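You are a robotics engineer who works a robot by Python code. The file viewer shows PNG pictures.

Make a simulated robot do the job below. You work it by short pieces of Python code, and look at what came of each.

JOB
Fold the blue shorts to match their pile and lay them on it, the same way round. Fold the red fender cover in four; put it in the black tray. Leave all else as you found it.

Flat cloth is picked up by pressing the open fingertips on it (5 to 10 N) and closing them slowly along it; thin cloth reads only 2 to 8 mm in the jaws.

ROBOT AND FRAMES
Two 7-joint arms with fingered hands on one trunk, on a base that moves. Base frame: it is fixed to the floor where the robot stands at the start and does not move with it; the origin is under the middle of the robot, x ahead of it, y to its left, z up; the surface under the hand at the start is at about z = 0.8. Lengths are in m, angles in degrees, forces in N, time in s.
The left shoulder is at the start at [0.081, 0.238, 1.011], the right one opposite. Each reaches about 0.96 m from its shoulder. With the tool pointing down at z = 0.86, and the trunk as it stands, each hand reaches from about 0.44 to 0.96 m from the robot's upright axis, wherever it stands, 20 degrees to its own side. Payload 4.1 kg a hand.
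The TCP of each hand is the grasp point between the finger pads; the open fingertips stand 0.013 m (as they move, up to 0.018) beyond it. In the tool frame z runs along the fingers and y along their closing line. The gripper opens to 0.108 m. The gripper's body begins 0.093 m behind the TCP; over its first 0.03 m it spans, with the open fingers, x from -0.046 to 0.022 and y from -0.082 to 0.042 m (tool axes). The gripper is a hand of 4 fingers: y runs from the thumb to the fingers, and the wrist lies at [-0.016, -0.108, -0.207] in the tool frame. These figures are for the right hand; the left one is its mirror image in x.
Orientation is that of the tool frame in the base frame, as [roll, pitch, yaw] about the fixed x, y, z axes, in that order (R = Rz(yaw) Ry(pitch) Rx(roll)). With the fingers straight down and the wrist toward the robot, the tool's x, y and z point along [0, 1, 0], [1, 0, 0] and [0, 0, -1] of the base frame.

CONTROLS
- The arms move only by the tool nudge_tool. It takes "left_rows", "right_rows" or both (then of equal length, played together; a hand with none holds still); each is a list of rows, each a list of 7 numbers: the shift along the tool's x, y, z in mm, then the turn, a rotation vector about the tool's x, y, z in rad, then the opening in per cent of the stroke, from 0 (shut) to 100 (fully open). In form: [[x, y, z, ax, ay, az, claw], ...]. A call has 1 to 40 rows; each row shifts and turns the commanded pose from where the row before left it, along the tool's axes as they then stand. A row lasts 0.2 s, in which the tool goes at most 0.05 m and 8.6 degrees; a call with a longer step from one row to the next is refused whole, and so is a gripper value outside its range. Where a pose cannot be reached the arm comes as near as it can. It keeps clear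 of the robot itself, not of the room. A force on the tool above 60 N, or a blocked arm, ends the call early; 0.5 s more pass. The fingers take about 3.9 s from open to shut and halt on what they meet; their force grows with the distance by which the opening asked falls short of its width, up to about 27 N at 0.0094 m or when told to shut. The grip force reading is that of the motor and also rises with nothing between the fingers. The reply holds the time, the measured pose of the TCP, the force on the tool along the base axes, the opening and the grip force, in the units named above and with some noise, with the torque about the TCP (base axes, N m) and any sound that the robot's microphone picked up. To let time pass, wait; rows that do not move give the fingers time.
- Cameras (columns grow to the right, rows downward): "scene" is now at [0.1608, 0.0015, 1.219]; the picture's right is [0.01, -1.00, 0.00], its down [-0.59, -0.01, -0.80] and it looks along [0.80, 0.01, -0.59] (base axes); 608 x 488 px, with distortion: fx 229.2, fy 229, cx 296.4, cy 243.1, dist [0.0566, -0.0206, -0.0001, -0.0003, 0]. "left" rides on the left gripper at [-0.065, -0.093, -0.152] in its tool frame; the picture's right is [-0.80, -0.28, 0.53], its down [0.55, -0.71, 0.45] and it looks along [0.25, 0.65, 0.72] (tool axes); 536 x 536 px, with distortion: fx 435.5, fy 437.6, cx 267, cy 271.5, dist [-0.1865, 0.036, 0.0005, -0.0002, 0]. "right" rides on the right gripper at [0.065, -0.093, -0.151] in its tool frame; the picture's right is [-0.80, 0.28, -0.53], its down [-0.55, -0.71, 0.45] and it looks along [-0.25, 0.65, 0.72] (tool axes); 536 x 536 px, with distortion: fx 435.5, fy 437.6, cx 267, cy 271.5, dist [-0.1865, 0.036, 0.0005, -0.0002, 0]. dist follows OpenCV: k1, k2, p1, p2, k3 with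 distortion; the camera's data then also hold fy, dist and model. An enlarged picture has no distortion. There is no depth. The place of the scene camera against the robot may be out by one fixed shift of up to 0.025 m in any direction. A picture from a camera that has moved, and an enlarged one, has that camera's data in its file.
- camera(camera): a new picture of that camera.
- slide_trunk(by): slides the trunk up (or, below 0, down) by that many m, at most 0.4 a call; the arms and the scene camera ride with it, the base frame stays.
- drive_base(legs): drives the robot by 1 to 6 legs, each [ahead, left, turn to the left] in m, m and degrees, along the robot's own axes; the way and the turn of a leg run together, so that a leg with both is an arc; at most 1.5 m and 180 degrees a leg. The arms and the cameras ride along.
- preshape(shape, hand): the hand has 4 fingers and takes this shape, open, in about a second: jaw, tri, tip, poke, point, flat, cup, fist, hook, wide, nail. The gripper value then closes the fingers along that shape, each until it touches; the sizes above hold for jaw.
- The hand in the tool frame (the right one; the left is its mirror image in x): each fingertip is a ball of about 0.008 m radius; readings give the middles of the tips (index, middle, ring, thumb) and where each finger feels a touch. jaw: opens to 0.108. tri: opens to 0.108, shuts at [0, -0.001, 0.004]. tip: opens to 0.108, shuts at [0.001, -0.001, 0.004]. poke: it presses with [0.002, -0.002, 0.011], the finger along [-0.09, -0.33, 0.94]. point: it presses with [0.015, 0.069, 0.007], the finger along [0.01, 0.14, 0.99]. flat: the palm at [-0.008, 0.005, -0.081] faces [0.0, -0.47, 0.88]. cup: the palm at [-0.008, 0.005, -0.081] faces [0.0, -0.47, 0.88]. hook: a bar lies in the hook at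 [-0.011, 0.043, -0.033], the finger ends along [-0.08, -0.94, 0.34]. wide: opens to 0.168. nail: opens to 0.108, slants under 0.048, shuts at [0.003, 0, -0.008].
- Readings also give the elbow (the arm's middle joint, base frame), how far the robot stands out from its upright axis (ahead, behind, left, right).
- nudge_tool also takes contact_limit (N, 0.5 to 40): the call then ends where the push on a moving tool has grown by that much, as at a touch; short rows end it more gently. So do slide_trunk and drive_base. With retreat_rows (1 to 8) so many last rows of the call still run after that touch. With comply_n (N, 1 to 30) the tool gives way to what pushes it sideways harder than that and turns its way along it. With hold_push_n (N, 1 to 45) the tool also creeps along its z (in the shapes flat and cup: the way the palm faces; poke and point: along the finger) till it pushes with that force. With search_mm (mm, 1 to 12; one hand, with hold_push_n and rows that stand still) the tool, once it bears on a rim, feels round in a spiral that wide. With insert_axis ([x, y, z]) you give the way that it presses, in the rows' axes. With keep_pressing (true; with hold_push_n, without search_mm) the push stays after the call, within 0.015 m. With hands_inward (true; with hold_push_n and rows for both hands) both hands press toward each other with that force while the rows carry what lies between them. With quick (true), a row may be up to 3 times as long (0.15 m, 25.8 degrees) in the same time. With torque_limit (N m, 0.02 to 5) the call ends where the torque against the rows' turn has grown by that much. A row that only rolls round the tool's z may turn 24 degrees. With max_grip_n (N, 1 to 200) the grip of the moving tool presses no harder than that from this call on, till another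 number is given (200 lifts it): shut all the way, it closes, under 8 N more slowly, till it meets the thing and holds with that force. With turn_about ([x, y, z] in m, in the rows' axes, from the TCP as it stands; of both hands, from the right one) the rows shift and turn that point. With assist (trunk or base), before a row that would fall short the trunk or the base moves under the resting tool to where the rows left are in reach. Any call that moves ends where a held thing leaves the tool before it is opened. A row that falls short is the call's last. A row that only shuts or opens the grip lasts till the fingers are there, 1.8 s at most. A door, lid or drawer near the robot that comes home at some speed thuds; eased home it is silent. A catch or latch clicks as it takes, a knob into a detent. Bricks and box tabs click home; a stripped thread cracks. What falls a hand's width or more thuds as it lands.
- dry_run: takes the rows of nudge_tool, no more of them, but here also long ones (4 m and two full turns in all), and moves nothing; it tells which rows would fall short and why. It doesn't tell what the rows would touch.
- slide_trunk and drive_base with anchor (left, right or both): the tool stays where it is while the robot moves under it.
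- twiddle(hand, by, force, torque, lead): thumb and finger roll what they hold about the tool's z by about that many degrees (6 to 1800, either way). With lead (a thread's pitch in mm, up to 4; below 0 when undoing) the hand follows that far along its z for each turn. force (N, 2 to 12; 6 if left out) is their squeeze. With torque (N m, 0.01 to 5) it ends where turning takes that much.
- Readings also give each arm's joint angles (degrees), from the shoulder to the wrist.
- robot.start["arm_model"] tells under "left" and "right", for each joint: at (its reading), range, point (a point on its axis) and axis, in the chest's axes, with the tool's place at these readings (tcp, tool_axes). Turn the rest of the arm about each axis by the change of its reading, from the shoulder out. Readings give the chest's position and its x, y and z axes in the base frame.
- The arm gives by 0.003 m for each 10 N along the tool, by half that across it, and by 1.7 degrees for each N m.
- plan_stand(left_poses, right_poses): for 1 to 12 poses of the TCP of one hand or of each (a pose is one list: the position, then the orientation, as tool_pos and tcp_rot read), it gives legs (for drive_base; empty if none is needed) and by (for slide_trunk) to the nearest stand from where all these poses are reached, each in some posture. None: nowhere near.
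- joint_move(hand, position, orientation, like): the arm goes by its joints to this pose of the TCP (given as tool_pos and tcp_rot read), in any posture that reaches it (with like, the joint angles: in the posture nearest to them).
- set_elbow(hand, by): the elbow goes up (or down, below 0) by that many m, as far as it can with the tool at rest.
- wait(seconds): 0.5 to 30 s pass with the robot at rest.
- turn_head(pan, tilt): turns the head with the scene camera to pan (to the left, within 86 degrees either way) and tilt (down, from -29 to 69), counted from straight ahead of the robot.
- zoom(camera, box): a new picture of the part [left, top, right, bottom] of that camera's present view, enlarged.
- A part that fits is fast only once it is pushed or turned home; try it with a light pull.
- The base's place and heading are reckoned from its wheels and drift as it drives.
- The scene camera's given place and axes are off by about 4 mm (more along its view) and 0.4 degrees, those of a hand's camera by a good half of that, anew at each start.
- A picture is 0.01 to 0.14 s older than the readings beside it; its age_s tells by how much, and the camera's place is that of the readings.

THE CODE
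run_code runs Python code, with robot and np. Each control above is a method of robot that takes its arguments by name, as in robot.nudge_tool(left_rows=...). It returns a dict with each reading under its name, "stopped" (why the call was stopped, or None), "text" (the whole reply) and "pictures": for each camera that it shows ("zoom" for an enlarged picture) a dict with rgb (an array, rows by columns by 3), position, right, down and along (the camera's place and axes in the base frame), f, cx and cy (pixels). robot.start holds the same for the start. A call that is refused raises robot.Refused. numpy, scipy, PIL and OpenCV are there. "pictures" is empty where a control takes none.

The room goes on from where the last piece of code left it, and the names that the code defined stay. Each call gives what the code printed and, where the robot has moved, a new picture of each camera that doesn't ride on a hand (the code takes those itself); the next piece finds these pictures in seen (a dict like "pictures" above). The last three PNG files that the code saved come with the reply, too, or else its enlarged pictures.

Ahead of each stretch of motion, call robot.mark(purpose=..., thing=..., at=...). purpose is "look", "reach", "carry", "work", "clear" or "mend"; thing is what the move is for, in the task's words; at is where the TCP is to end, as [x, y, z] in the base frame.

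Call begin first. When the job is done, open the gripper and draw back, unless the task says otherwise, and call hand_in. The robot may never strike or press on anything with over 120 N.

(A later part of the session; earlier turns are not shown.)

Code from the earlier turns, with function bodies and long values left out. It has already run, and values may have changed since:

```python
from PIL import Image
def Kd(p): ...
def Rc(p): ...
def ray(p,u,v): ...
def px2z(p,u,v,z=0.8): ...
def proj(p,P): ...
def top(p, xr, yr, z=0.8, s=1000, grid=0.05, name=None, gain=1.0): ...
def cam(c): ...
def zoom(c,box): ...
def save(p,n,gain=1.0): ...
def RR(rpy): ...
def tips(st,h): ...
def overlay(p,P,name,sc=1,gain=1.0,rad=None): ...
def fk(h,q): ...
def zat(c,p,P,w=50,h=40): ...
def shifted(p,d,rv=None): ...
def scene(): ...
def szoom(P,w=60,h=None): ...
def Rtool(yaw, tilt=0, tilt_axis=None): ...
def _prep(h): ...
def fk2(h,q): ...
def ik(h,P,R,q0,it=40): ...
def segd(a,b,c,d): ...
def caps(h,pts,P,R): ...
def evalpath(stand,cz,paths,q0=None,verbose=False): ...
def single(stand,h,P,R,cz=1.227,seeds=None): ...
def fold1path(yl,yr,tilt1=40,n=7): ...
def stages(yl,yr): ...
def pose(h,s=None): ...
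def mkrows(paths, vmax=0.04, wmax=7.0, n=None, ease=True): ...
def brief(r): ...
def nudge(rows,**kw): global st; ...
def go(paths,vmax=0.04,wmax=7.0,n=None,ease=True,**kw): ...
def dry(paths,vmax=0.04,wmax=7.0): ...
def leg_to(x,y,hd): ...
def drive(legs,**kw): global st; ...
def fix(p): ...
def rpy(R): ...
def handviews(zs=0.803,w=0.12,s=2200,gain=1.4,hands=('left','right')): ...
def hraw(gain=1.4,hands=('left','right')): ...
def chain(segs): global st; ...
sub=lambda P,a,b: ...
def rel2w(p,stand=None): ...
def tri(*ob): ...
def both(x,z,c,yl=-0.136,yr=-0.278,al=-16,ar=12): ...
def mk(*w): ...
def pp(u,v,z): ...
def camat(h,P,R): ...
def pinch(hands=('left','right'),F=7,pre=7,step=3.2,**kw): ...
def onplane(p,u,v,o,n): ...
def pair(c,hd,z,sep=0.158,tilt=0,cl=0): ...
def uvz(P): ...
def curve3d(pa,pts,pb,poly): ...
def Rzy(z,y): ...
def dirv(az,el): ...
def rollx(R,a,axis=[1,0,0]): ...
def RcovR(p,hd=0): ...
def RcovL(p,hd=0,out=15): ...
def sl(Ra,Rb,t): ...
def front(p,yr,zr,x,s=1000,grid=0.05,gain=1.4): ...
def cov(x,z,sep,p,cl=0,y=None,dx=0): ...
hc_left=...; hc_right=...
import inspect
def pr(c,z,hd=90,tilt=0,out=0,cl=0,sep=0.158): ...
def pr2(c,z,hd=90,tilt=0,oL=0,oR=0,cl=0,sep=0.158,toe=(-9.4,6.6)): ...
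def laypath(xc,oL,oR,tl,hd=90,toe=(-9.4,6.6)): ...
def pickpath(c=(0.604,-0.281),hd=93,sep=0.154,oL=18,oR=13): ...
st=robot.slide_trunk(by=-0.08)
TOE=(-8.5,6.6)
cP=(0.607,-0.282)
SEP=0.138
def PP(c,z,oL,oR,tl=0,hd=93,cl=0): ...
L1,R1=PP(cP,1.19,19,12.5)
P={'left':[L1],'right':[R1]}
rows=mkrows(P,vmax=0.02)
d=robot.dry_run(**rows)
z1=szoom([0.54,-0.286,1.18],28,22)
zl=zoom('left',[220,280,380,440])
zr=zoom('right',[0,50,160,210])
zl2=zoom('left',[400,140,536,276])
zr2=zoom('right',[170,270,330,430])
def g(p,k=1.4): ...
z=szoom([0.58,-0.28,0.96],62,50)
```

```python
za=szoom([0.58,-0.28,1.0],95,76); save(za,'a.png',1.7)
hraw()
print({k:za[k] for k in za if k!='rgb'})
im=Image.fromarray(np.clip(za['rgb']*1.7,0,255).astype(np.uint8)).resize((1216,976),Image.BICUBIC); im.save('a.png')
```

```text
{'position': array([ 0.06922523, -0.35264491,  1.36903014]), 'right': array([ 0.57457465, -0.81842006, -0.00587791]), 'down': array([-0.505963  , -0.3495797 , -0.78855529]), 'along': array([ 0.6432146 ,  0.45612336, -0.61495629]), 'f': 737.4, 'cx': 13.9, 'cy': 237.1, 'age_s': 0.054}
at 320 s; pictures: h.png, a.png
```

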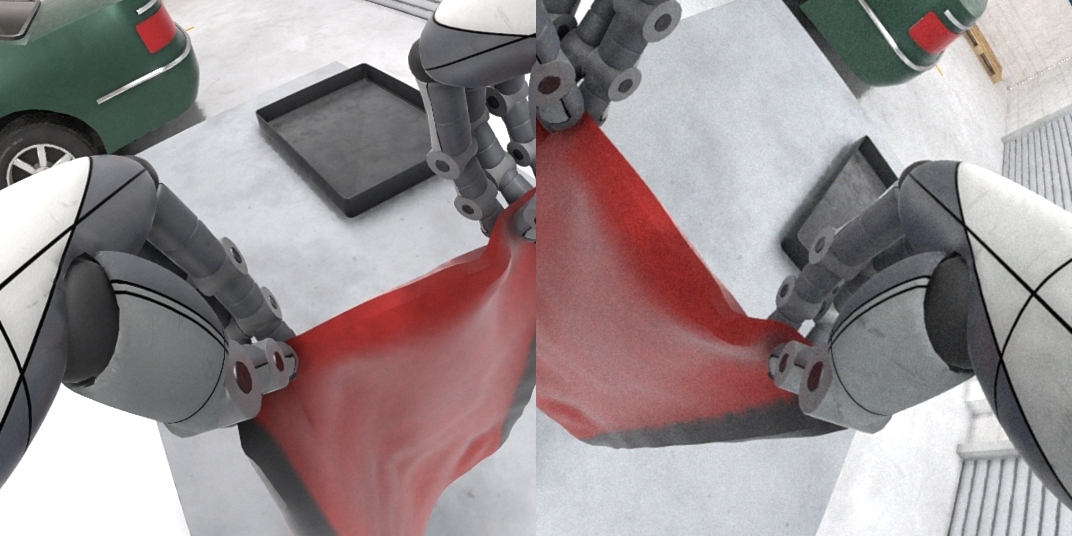

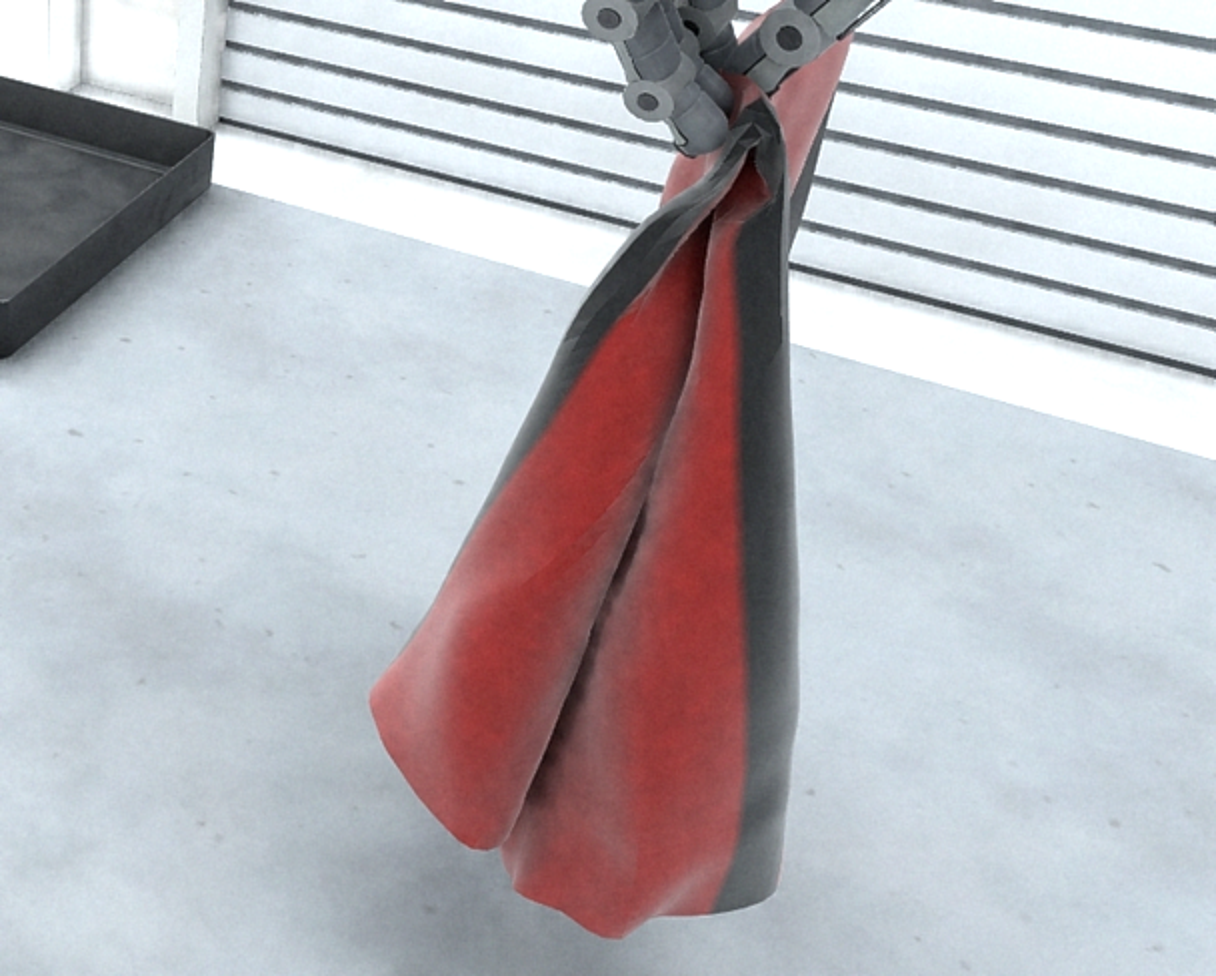

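```python
A0=np.array([0.53,-0.286,1.185])
for nm,(u,v) in dict(stripeR=(750,900),lowR=(615,938),midR=(515,885),lowL=(490,850),tipL=(370,700)).items():
    o=np.array(za['position']); r=ray(za,u/2,v/2)
    print(nm,[ (np.round(o+r*t,3).tolist(),round(float(np.linalg.norm(o+r*t-A0)),3)) for t in (0.62,0.66,0.70,0.74)])
print(tri((hc_left,503,450),(hc_right,590-536,441)))
print(tri((hc_left,503,430),(hc_right,590-536,425)))
for u,v in [(430,530),(445,490),(500,452)]:
    o=np.array(hc_left['position']); r=ray(hc_left,u,v)
    print((u,v),[np.round(px2z(hc_left,u,v,zz),3).tolist() for zz in (0.87,0.9)])
```

```text
stripeR [([0.489, -0.377, 0.913], 0.29), ([0.516, -0.379, 0.884], 0.315), ([0.543, -0.38, 0.854], 0.344), ([0.57, -0.382, 0.825], 0.375)]
lowR [([0.463, -0.341, 0.891], 0.307), ([0.489, -0.341, 0.86], 0.332), ([0.514, -0.34, 0.829], 0.361), ([0.54, -0.339, 0.798], 0.391)]
midR [([0.463, -0.302, 0.893], 0.3), ([0.489, -0.299, 0.862], 0.326), ([0.514, -0.296, 0.831], 0.354), ([0.539, -0.293, 0.801], 0.384)]
lowL [([0.468, -0.289, 0.899], 0.293), ([0.494, -0.285, 0.869], 0.318), ([0.52, -0.281, 0.838], 0.347), ([0.546, -0.277, 0.808], 0.378)]
tipL [([0.487, -0.226, 0.929], 0.267), ([0.514, -0.217, 0.9], 0.293), ([0.541, -0.209, 0.872], 0.323), ([0.568, -0.201, 0.844], 0.354)]
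(array([ 0.6919, -0.3108,  0.9142]), [8.7, 9.5])
(array([ 0.6605, -0.3208,  1.025 ]), [5.1, 5.8])
(430, 530) [[0.596, -0.342, 0.87], [0.592, -0.345, 0.9]]
(445, 490) [[0.629, -0.316, 0.87], [0.623, -0.32, 0.9]]
(500, 452) [[0.7, -0.312, 0.87], [0.69, -0.316, 0.9]]
at 320 s; pictures: none, as the robot has not moved
```

```python
r=robot.camera(camera='left'); print(r['text'][:900])
zl=zoom('left',[220,280,380,440]); zr=zoom('right',[0,50,160,210])
Image.fromarray(np.hstack([g(zl),g(zr)])).save('b.png')
```

```text
taken
at 320 s; pictures: b.png
```

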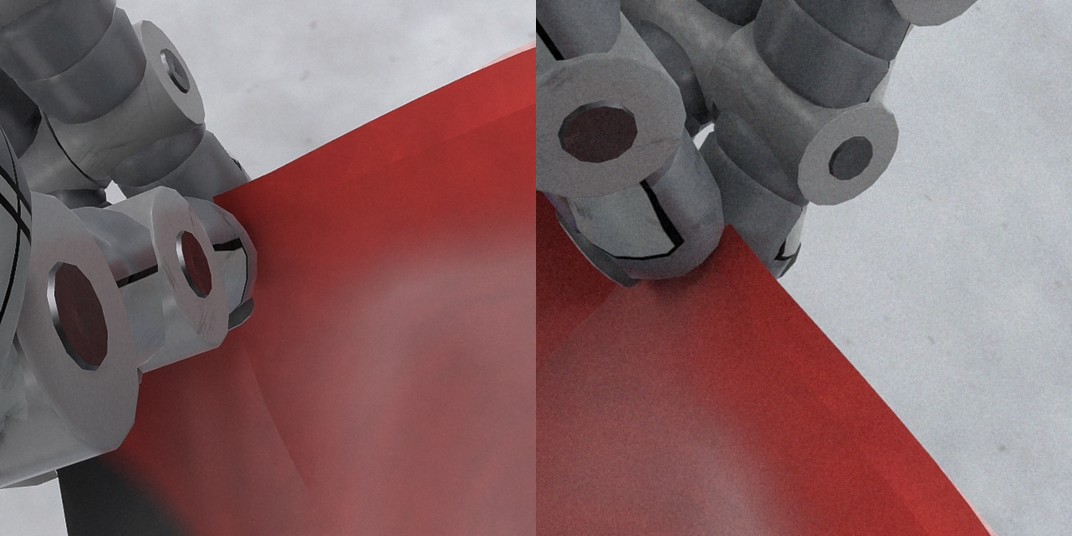

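```python
PL=pose('left')[0].copy(); u=np.array([np.cos(np.radians(3)),np.sin(np.radians(3)),0])
def arc(a,oL,oR,clR=0,r=0.137,PL=PL):
    L,R=PP(cP,1.19,oL,oR)
    return (PL,L[1],0),(PL+r*(np.cos(np.radians(a))*u-np.sin(np.radians(a))*np.array([0,0,1.])),R[1],clR)
W=[arc(14,14,3),arc(28,9,-7)]
P={'left':[w[0] for w in W],'right':[w[1] for w in W]}
rows=mkrows(P,vmax=0.009,wmax=2.5); d=robot.dry_run(**rows); print(d['text'][:600])
if 'every row is in reach' in d['text']:
    robot.mark(purpose='mend',thing='red fender cover',at=W[-1][1][0].tolist())
    nudge(rows); print(st['left_fingertips'])
    hraw()
    za=szoom([0.58,-0.28,1.0],110,88)
    Image.fromarray(np.clip(za['rgb']*1.7,0,255).astype(np.uint8)).resize((1216,976),Image.BICUBIC).save('a.png')
```

```text
every row is in reach
left fingertips at the last pose, as now bent (base frame): [[0.544, -0.275, 1.186], [0.527, -0.278, 1.185], [0.511, -0.281, 1.186], [0.54, -0.285, 1.191]]
right fingertips at the last pose, as now bent (base frame): [[0.646, -0.27, 1.123], [0.665, -0.266, 1.121], [0.683, -0.268, 1.122], [0.657, -0.283, 1.125]]
t 322.5 stopped None base [-0.0601, -0.4583, 35.0] chest z 1.1497
  left [0.5366, -0.2863, 1.1901] [179.0, 9.2, 174.2] F [-0.6, 0.4, -1.2] w 0.0 g 27.3 q [128.2, 9.1, -83.8, 74.3, 95.4, -104.8, 138.1] elb [0.207, -0.175, 1.382]
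  right [0.6582, -0.2798, 1.1257] [179.1, -6.8, -170.5] F [-0.6, -1.7, 1.9] w 0.0058 g 27.0 q [81.7, 64.9, -51.2, 82.0, 116.7, -80.2, -23.4] elb [0.525, -0.652, 1.227]
  extra: ["left joints allow a turn about the tool's z of: [200.0, 0.0]", "right joints allow a turn about the tool's z of: [10.0, -50.0]"]
[[-0.0056, 0.0118, 0.0057], [0.0115, 0.0076, 0.0053], [0.0276, 0.0029, -0.0001], [-0.0031, 0.0013, -0.0001]]
at 323 s; pictures: scene, h.png, a.png
```

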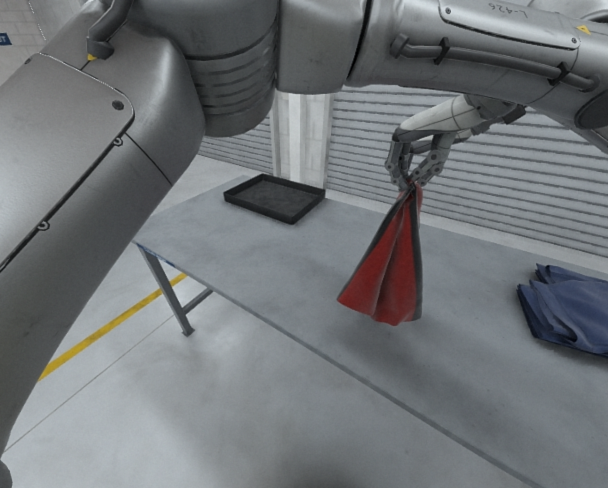

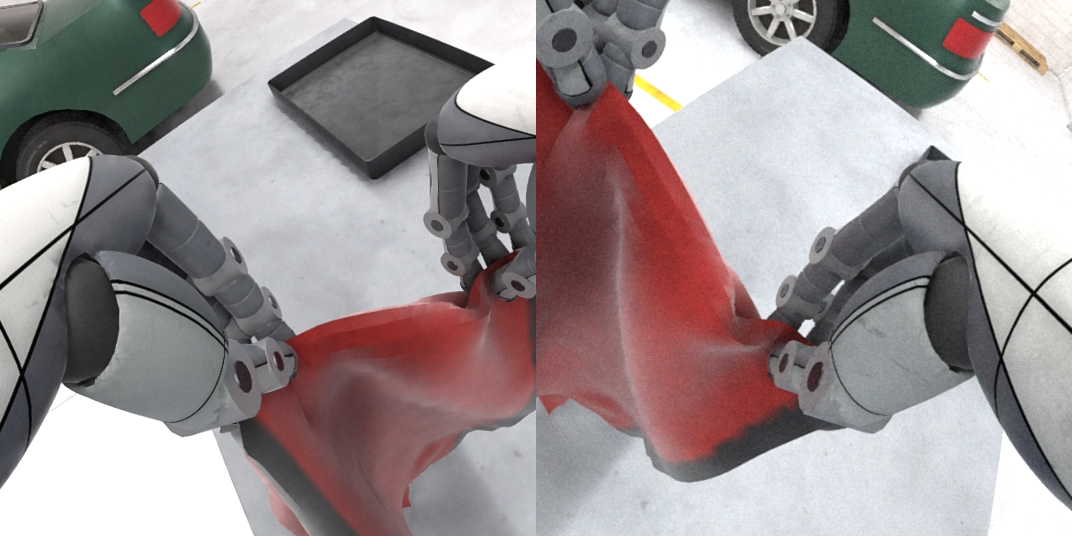

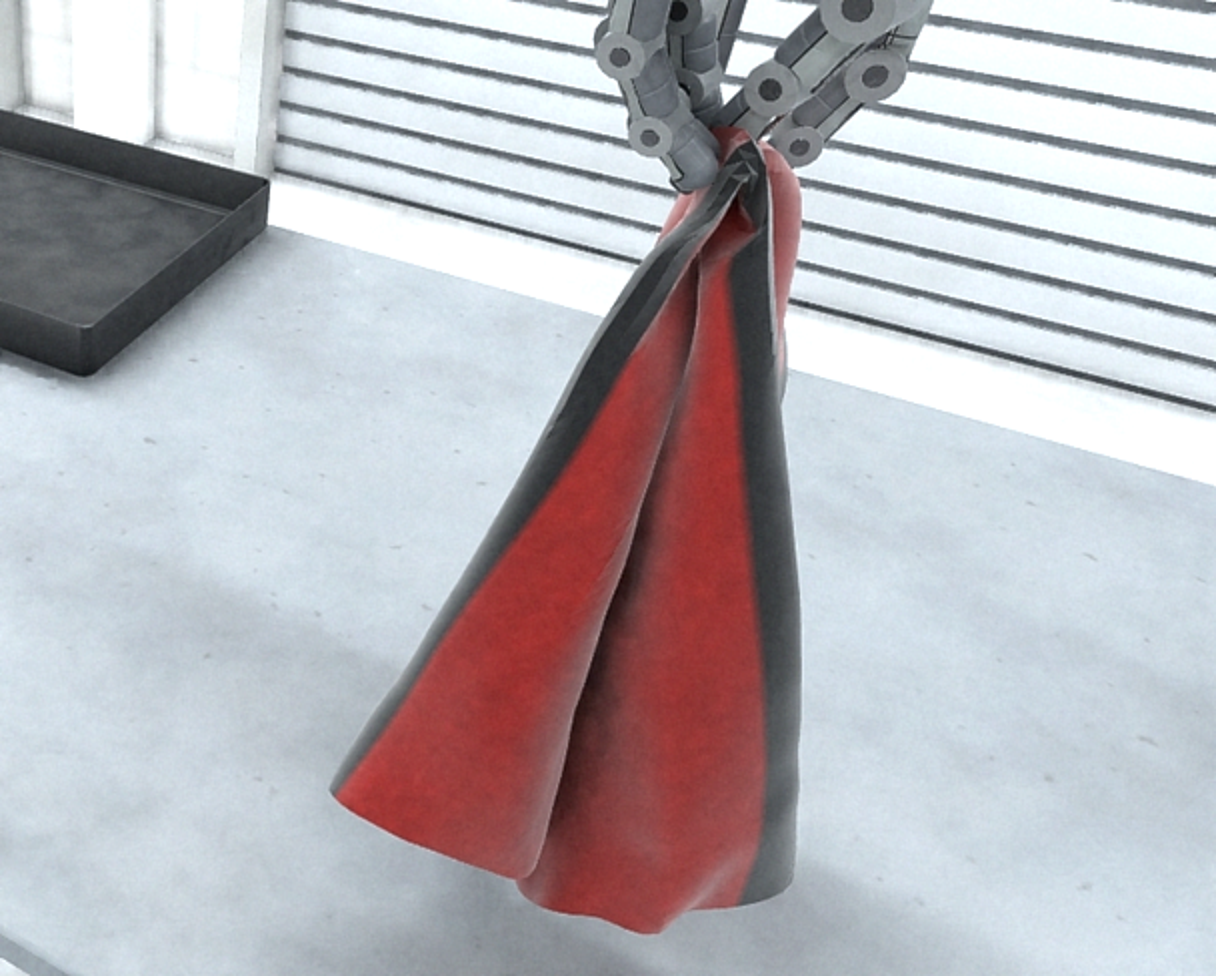

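```python
zl=zoom('left',[240,240,536,536]); zr=zoom('right',[0,220,296,516])
Image.fromarray(np.hstack([g(zl,1.3),g(zr,1.3)])).save('b.png')
za=szoom([0.58,-0.28,1.0],110,88)
Image.fromarray(np.clip(za['rgb']*1.7,0,255).astype(np.uint8)).resize((1216,976),Image.BICUBIC).save('a.png')
zb=szoom([0.53,-0.286,1.15],36,29); save(zb,'c.png',2.0)
```

```text
at 323 s; pictures: b.png, a.png, c.png
```

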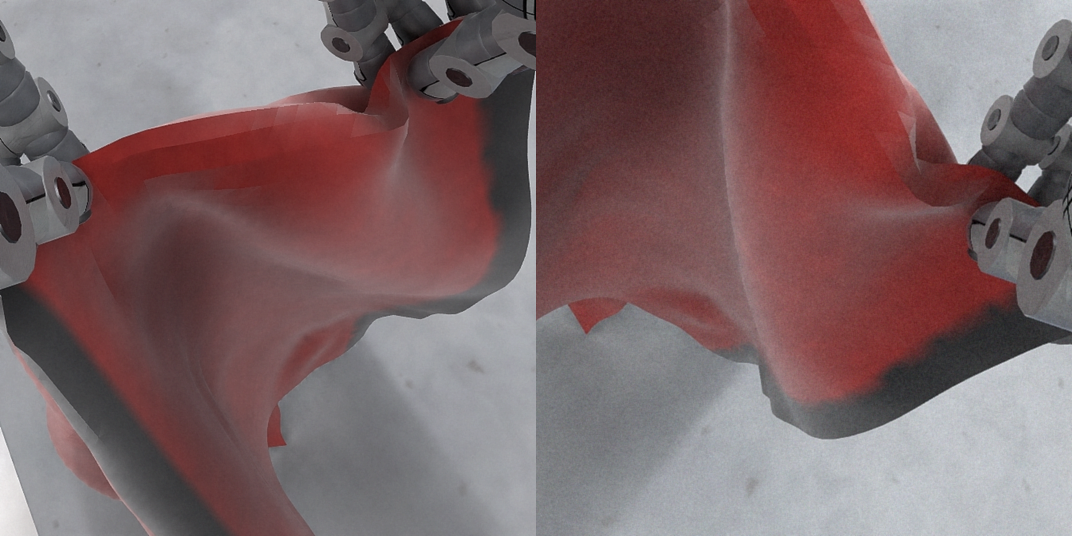

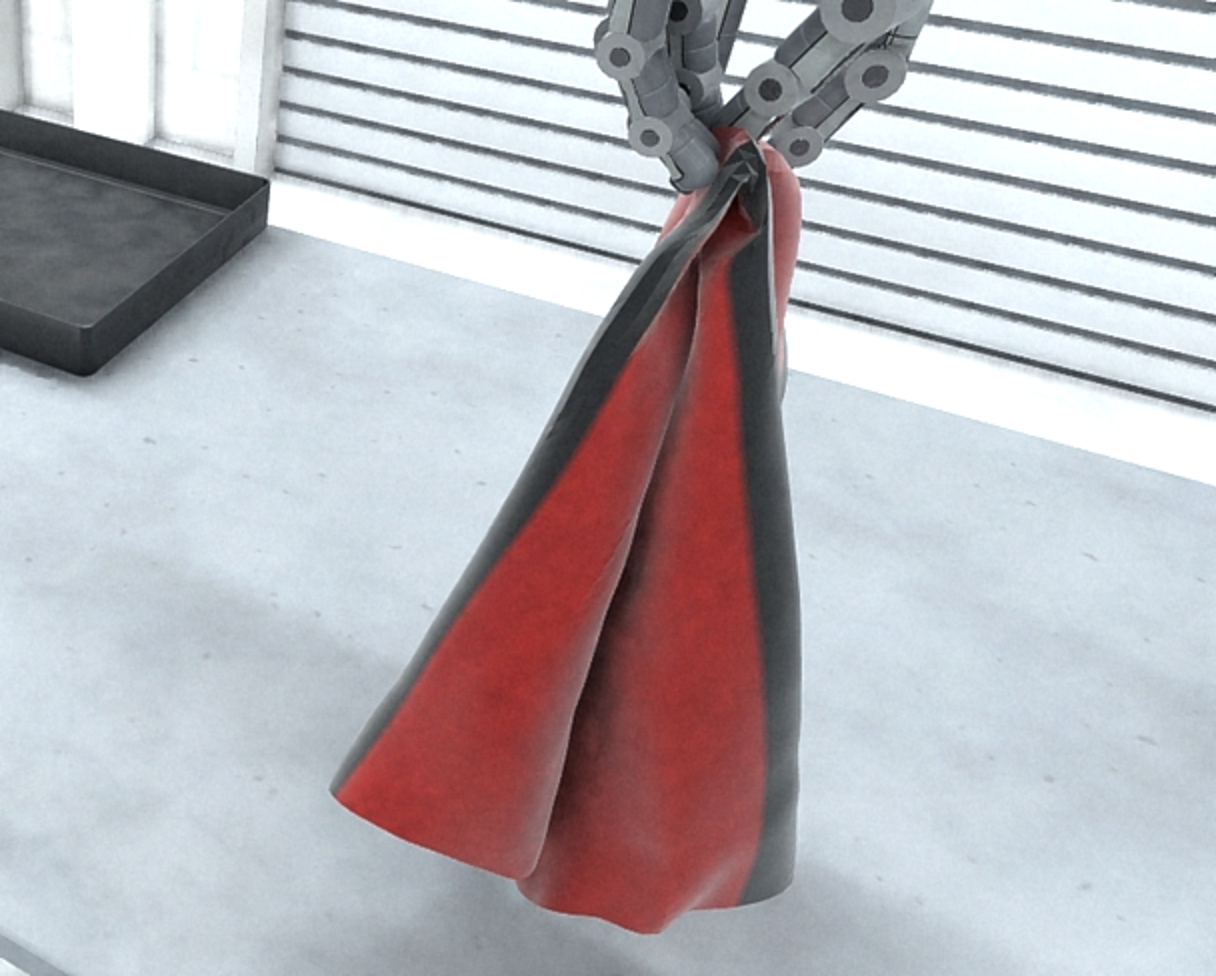

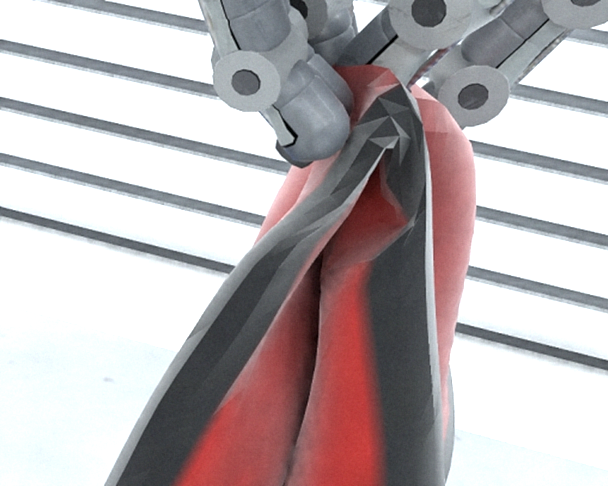

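```python
print('C',tri((zl,286,444),(zr,586-536,335)))
print('kink',tri((zl,385,122),(zr,918-536,190)))
print('bandbulge',tri((zl,505,285),(zr,825-536,437)))
print('D?',tri((zl,355,340),(zr,715-536,352)))
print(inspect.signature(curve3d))
# ridge points from left cam on the plane through both pinches
hraw()
for u,v in [(90,158),(150,130),(220,113),(290,104),(340,104),(375,115)]:
    o=np.array(zl['position']); r=ray(zl,u,v)
    best=None
    pts=[o+r*t for t in np.linspace(0.12,0.3,181)]
    uv=proj(hc_right,np.array(pts))
    # ridge polyline in right raw picture
    poly=np.array([(612,85),(650,125),(680,170),(700,215),(718,255),(728,285),(732,312)],float)-[536,0]
    pp=np.vstack([np.linspace(poly[i],poly[i+1],30) for i in range(len(poly)-1)])
    dd=np.linalg.norm(uv[:,None]-pp[None],axis=2).min(1); k=dd.argmin()
    print((u,v),pts[k].round(3),dd[k].round(1))
```

```text
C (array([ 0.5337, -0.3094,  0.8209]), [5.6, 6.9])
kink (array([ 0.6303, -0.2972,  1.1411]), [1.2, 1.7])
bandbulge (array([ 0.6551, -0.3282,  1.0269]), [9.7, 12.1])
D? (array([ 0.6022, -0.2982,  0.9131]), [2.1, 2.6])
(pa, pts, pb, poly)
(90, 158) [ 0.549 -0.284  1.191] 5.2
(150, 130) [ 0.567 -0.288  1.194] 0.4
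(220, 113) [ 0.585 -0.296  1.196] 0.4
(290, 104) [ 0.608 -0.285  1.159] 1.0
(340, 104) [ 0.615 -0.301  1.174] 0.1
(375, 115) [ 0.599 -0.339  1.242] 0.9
at 323 s; pictures: h.png
```

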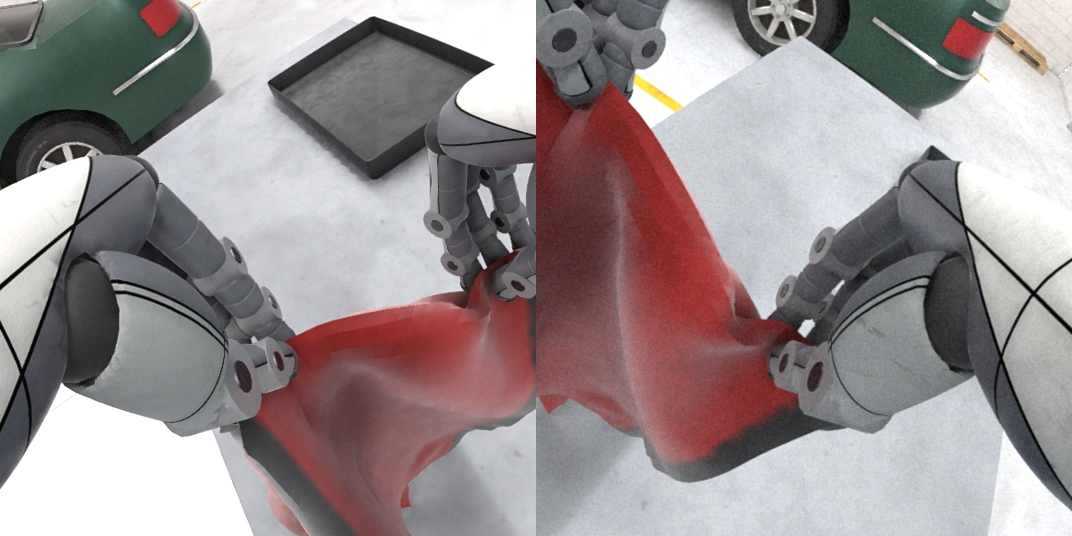

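```python
PR_,RR_=pose('right')
L,R=PP(cP,1.19,9,-22)
P={'right':[(PR_+np.array([0.0,0,-0.004]),RR_,25),(PR_+np.array([0.004,0,-0.016]),R[1],58)]}
rows=mkrows(P,n=9,ease=False); d=robot.dry_run(**rows); print(d['text'][:600])
if 'every row is in reach' in d['text']:
    nudge(rows); print(st['left_fingertips'])
    hraw()
    za=szoom([0.58,-0.28,1.0],110,88)
    Image.fromarray(np.clip(za['rgb']*1.7,0,255).astype(np.uint8)).resize((1216,976),Image.BICUBIC).save('a.png')
```

```text
every row is in reach
right fingertips at the last pose, as now bent (base frame): [[0.65, -0.27, 1.11], [0.668, -0.266, 1.103], [0.685, -0.268, 1.099], [0.66, -0.283, 1.11]]
t 325.1 stopped None base [-0.0601, -0.4583, 35.0] chest z 1.1497
  left [0.5366, -0.2862, 1.19] [179.0, 9.2, 174.2] F [-0.9, -0.4, -0.7] w 0.0 g 26.7 q [128.2, 9.1, -83.8, 74.3, 95.4, -104.8, 138.2] elb [0.207, -0.175, 1.382]
  right [0.6616, -0.2793, 1.1097] [177.5, -22.0, -170.1] F [-0.1, -1.7, 0.3] w 0.0518 g 0.0 q [81.1, 58.6, -49.5, 65.9, 124.8, -89.8, -25.3] elb [0.531, -0.614, 1.211]
  extra: ["right joints allow a turn about the tool's z of: [50.0, -30.0]"]
[[-0.0044, 0.0114, 0.0063], [0.0115, 0.0076, 0.0053], [0.0276, 0.0029, -0.0001], [-0.0031, 0.0013, -0.0001]]
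at 326 s; pictures: scene, h.png, a.png
```

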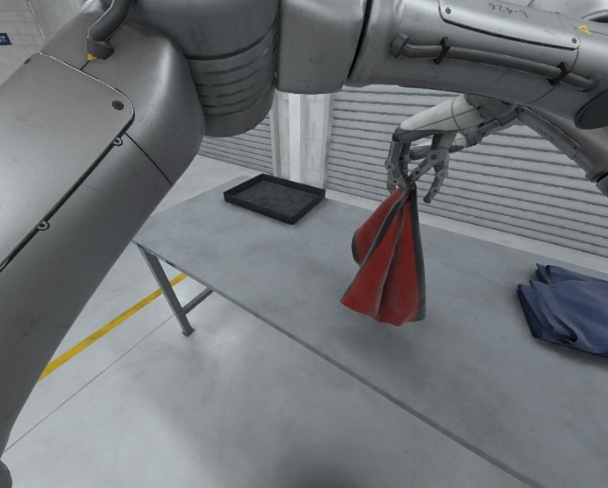

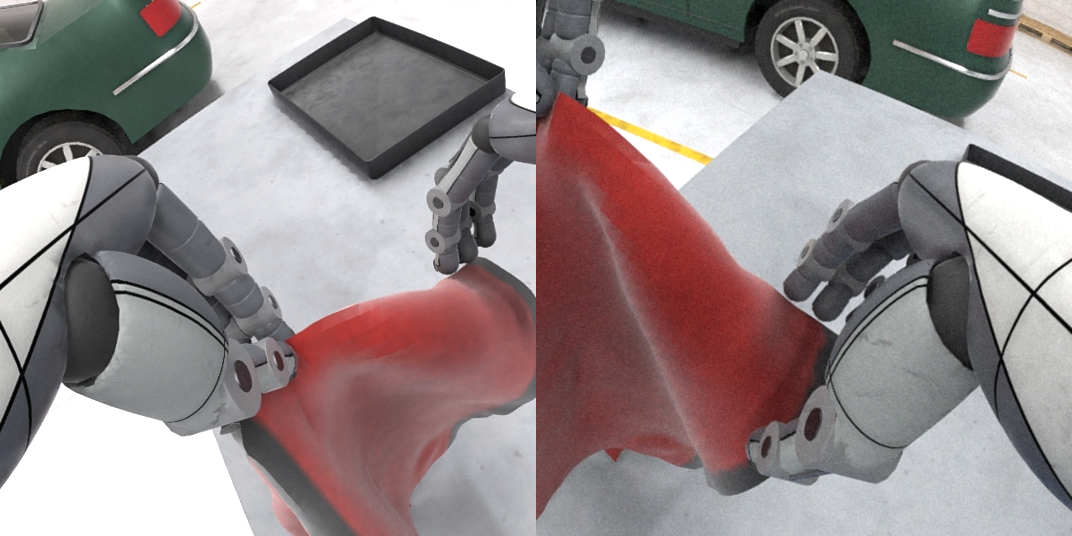

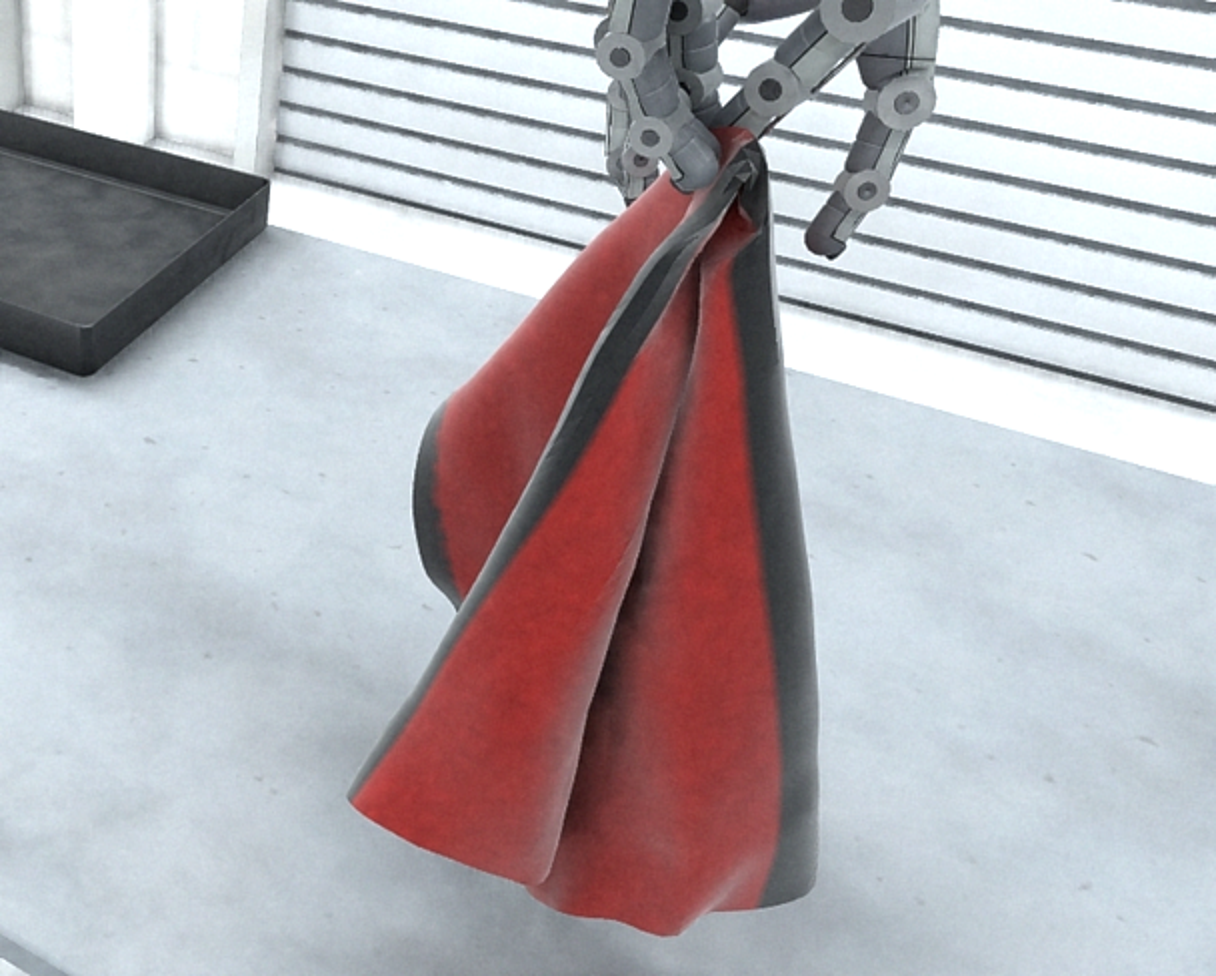

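```python
zl=zoom('left',[280,200,536,456]); zr=zoom('right',[100,220,356,476])
hraw()
Image.fromarray(np.hstack([g(zl,1.3),g(zr,1.3)])).save('b.png')
```

```text
at 327 s; pictures: h.png, b.png
```

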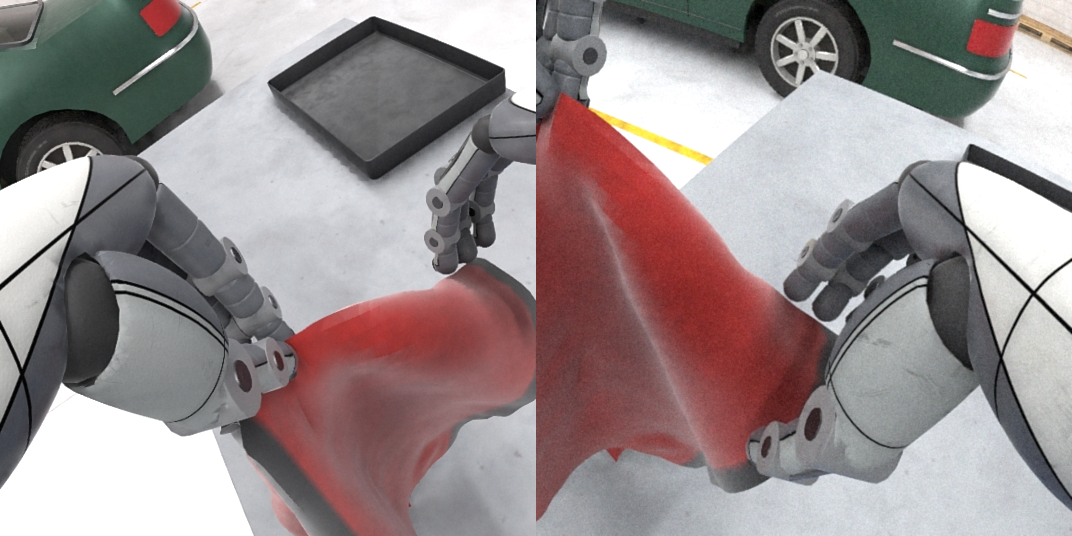

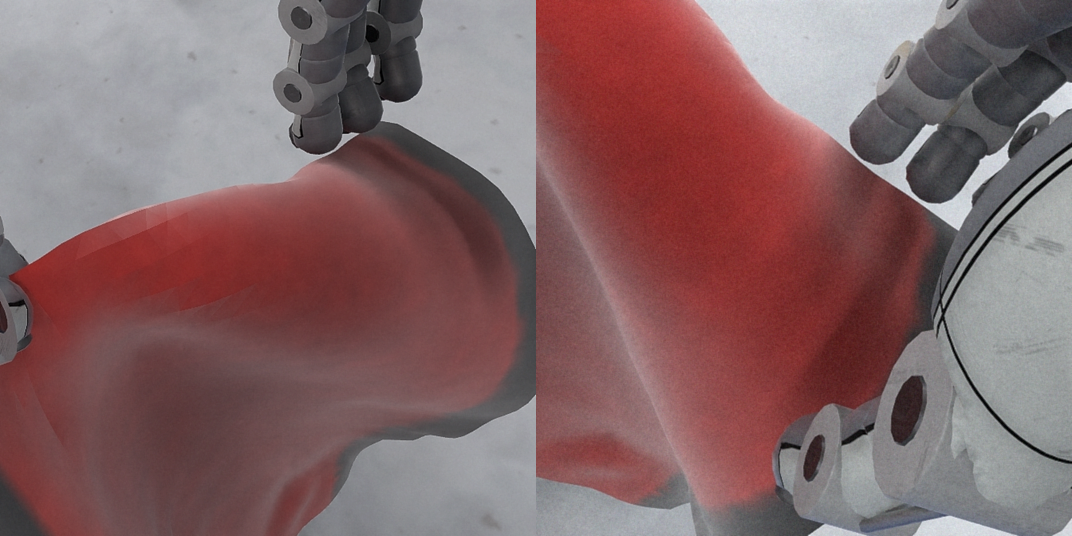

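```python
ptsL=[(370,135),(420,160),(470,195),(505,240),(520,290),(518,340),(505,380),(470,405),(420,420)]
polyR=[(925-536,210),(932-536,250),(915-536,300),(895-536,340),(840-536,420),(780-536,485),(730-536,505),(695-536,500)]
out=curve3d(zl,ptsL,zr,polyR); print(out)
A1=np.array([0.54,-0.283,1.19])
for u,v in ptsL:
    o=np.array(zl['position']); r=ray(zl,u,v)
    ts=np.linspace(0.15,0.45,301); pts=o+ts[:,None]*r; dd=np.linalg.norm(pts-A1,axis=1)
    print((u,v),[pts[np.argmin(abs(dd-D)+(ts<ts[dd.argmin()])*9)].round(3).tolist() for D in (0.16,0.175)])
```

```text
(370, 135) [[0.663, -0.249, 1.098]]
(420, 160) [[0.669, -0.264, 1.094]]
(470, 195) [[0.67, -0.284, 1.098]]
(505, 240) [[0.668, -0.3, 1.095]]
(520, 290) [[0.665, -0.31, 1.083]]
(518, 340) [[0.658, -0.319, 1.07]]
(505, 380) [[0.647, -0.326, 1.069]]
(470, 405) [[0.642, -0.318, 1.035]]
(420, 420) [[0.636, -0.304, 0.985]]
[[[0.663, -0.249, 1.098]], [[0.669, -0.264, 1.094]], [[0.67, -0.284, 1.098]], [[0.668, -0.3, 1.095]], [[0.665, -0.31, 1.083]], [[0.658, -0.319, 1.07]], [[0.647, -0.326, 1.069]], [[0.642, -0.318, 1.035]], [[0.636, -0.304, 0.985]]]
(370, 135) [[0.664, -0.247, 1.095], [0.669, -0.239, 1.08]]
(420, 160) [[0.668, -0.265, 1.096], [0.675, -0.258, 1.081]]
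(470, 195) [[0.67, -0.284, 1.097], [0.677, -0.277, 1.081]]
(505, 240) [[0.668, -0.3, 1.096], [0.675, -0.294, 1.079]]
(520, 290) [[0.662, -0.313, 1.09], [0.668, -0.308, 1.073]]
(518, 340) [[0.653, -0.322, 1.084], [0.659, -0.318, 1.066]]
(505, 380) [[0.644, -0.328, 1.078], [0.65, -0.324, 1.06]]
(470, 405) [[0.634, -0.327, 1.069], [0.638, -0.323, 1.051]]
(420, 420) [[0.622, -0.321, 1.058], [0.625, -0.318, 1.041]]
at 327 s; pictures: none, as the robot has not moved
```

```python
PR_,RR_=pose('right')
tgt=rel2w([0.62,-0.46,1.06]); print(tgt)
P={'right':[(PR_+np.array([0.025,-0.01,0.03]),RR_,55),(np.array([0.715,-0.38,1.13]),Rtool(80,0),50),(np.array(tgt),Rtool(50),45)]}
rows=mkrows(P); d=robot.dry_run(**rows); print(d['text'][:300])
if 'every row is in reach' in d['text']:
    robot.mark(purpose='mend',thing='red fender cover',at=[0.9,-0.14,0.85])
    nudge(rows)
    drive([leg_to(0.03,-0.2,0)])
    print(st['left_fingertips'])
```

```text
[ 0.71161943 -0.47949255  1.06      ]
every row is in reach
right fingertips at the last pose, as now bent (base frame): [[0.731, -0.444, 1.056], [0.744, -0.456, 1.056], [0.759, -0.467, 1.059], [0.691, -0.512, 1.057]]
t 329.9 stopped None base [-0.0601, -0.4583, 35.0] chest z 1.1495
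  left [0.5366, -0.2862, 1.1901] [179.0, 9.2, 174.2] F [0.5, 0.2, -0.1] w 0.0 g 26.8 q [128.2, 9.2, -83.8, 74.3, 95.4, -104.8, 138.1] elb [0.207, -0.175, 1.382]
  right [0.712, -0.4795, 1.0597] [179.9, 0.0, 140.3] F [-0.4, -0.4, 0.6] w 0.048 g 0.0 q [67.1, 96.5, -59.9, 111.4, 91.2, -54.3, 20.6] elb [0.435, -0.84, 1.249]
  extra: ["right joints allow a turn about the tool's z of: [180.0, -170.0]"]
t 332.8 stopped None base [0.0344, -0.1994, -0.6] chest z 1.1495
  left [0.6164, -0.4031, 1.1904] [179.0, 9.1, 139.1] F [-0.7, 1.0, -0.7] w 0.0 g 27.2 q [128.3, 9.0, -83.8, 74.0, 95.4, -105.0, 138.0] elb [0.411, -0.123, 1.382]
  right [0.6489, -0.6617, 1.0595] [-180.0, -0.1, 105.1] F [-1.3, 0.0, -0.8] w 0.048 g 0.1 q [67.1, 96.4, -59.9, 111.3, 91.3, -54.3, 20.6] elb [0.216, -0.797, 1.249]
[[-0.0067, 0.0126, 0.006], [0.0106, 0.0071, 0.0042], [0.0276, 0.0029, -0.0001], [-0.0031, 0.0013, -0.0001]]
at 333 s; pictures: scene
```

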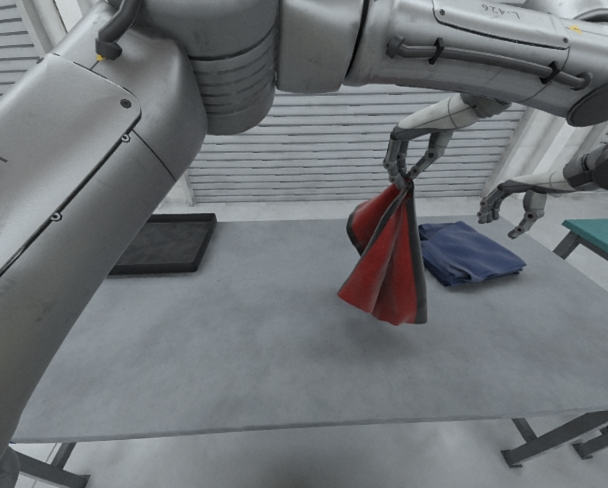

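```python
P={'left':[(np.array([0.55,-0.14,1.205]),Rtool(-8),0)]}
rows=mkrows(P,vmax=0.025,wmax=5); d=robot.dry_run(**rows); print(d['text'][:300])
if 'every row is in reach' in d['text']:
    nudge(rows); print(st['left_fingertips'])
    za=szoom([0.55,-0.17,1.0],130,104)
    Image.fromarray(np.clip(za['rgb']*1.5,0,255).astype(np.uint8)).resize((1216,976),Image.BICUBIC).save('a.png')
```

```text
every row is in reach
left fingertips at the last pose, as now bent (base frame): [[0.561, -0.147, 1.198], [0.559, -0.13, 1.2], [0.557, -0.114, 1.204], [0.551, -0.143, 1.204]]
t 339.1 stopped None base [0.0345, -0.1993, -0.6] chest z 1.1492
  left [0.5497, -0.1402, 1.2045] [-179.9, -0.2, 82.3] F [-0.5, 0.8, -0.6] w 0.0 g 26.9 q [117.2, 62.5, -75.3, 130.8, 89.7, -82.2, 89.0] elb [0.378, 0.228, 1.387]
  right [0.649, -0.6612, 1.0596] [-180.0, 0.0, 105.1] F [-0.8, -1.4, 0.8] w 0.048 g 0.1 q [67.1, 96.4, -59.8, 111.2, 91.4, -54.3, 20.4] elb [0.216, -0.797, 1.249]
  extra: ["left joints allow a turn about the tool's z of: [230.0, -130.0]"]
[[-0.0067, 0.0126, 0.006], [0.0106, 0.0071, 0.0042], [0.0276, 0.0029, -0.0001], [-0.0031, 0.0013, -0.0001]]
at 340 s; pictures: scene, a.png
```

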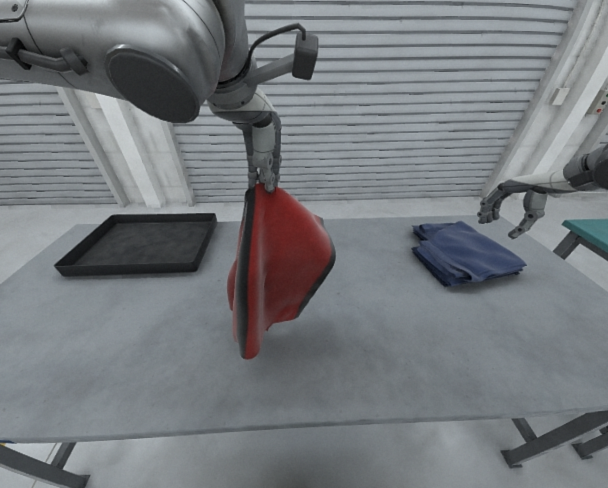

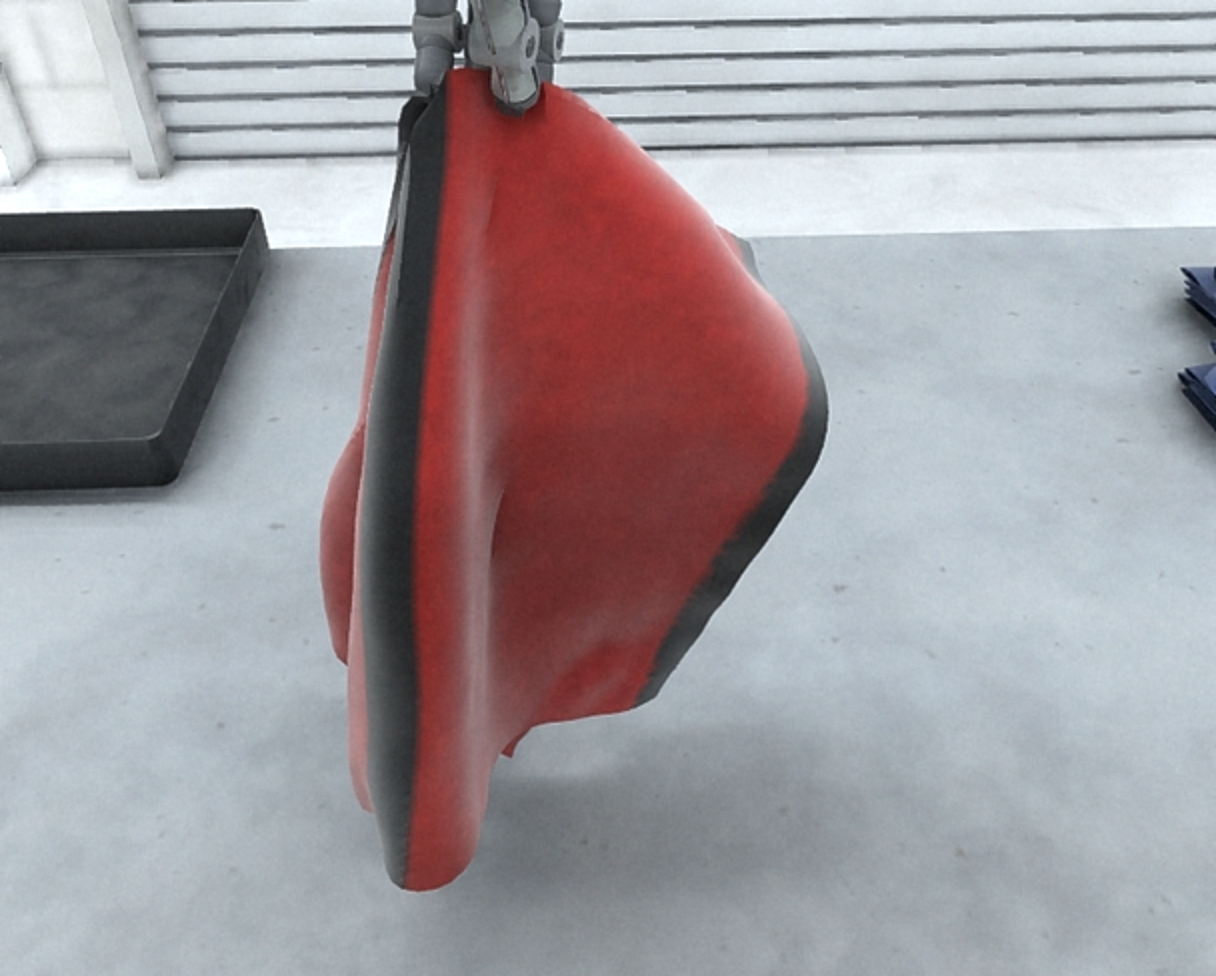

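```python
ax=[0,-1,0]
print(Rtool(-8,15,ax)[:,2])
P={'left':[(np.array([0.63,-0.14,1.145]),Rtool(-8,2,ax),0),(np.array([0.77,-0.14,0.99]),Rtool(-8,8,ax),0),(np.array([0.925,-0.14,0.845]),Rtool(-8,14,ax),0)]}
rows=mkrows(P,vmax=0.025,wmax=5); d=robot.dry_run(**rows); print(d['text'][:300])
if 'every row is in reach' in d['text']:
    nudge(rows)
    z=szoom([0.72,-0.15,0.82],110,88); save(z,'a.png',1.4)
    hraw()
```

```text
[ 0.25881905 -0.         -0.96592583]
every row is in reach
left fingertips at the last pose, as now bent (base frame): [[0.938, -0.151, 0.843], [0.935, -0.133, 0.844], [0.933, -0.117, 0.847], [0.927, -0.146, 0.846]]
t 348.0 stopped None base [0.0345, -0.1993, -0.6] chest z 1.1488
  left [0.9257, -0.1433, 0.8452] [166.1, -1.8, 81.9] F [-1.4, 0.8, 1.0] w 0.0 g 27.0 q [79.7, 26.1, -95.7, 58.2, 40.2, -36.7, 76.4] elb [0.501, 0.081, 1.105]
  right [0.6489, -0.6614, 1.0597] [-180.0, 0.0, 105.1] F [-0.6, -0.6, -0.4] w 0.048 g 0.0 q [67.1, 96.6, -59.8, 111.3, 91.4, -54.3, 20.5] elb [0.215, -0.797, 1.249]
  extra: ["left joints allow a turn about the tool's z of: [20.0, -50.0]"]
at 348 s; pictures: scene, a.png, h.png
```

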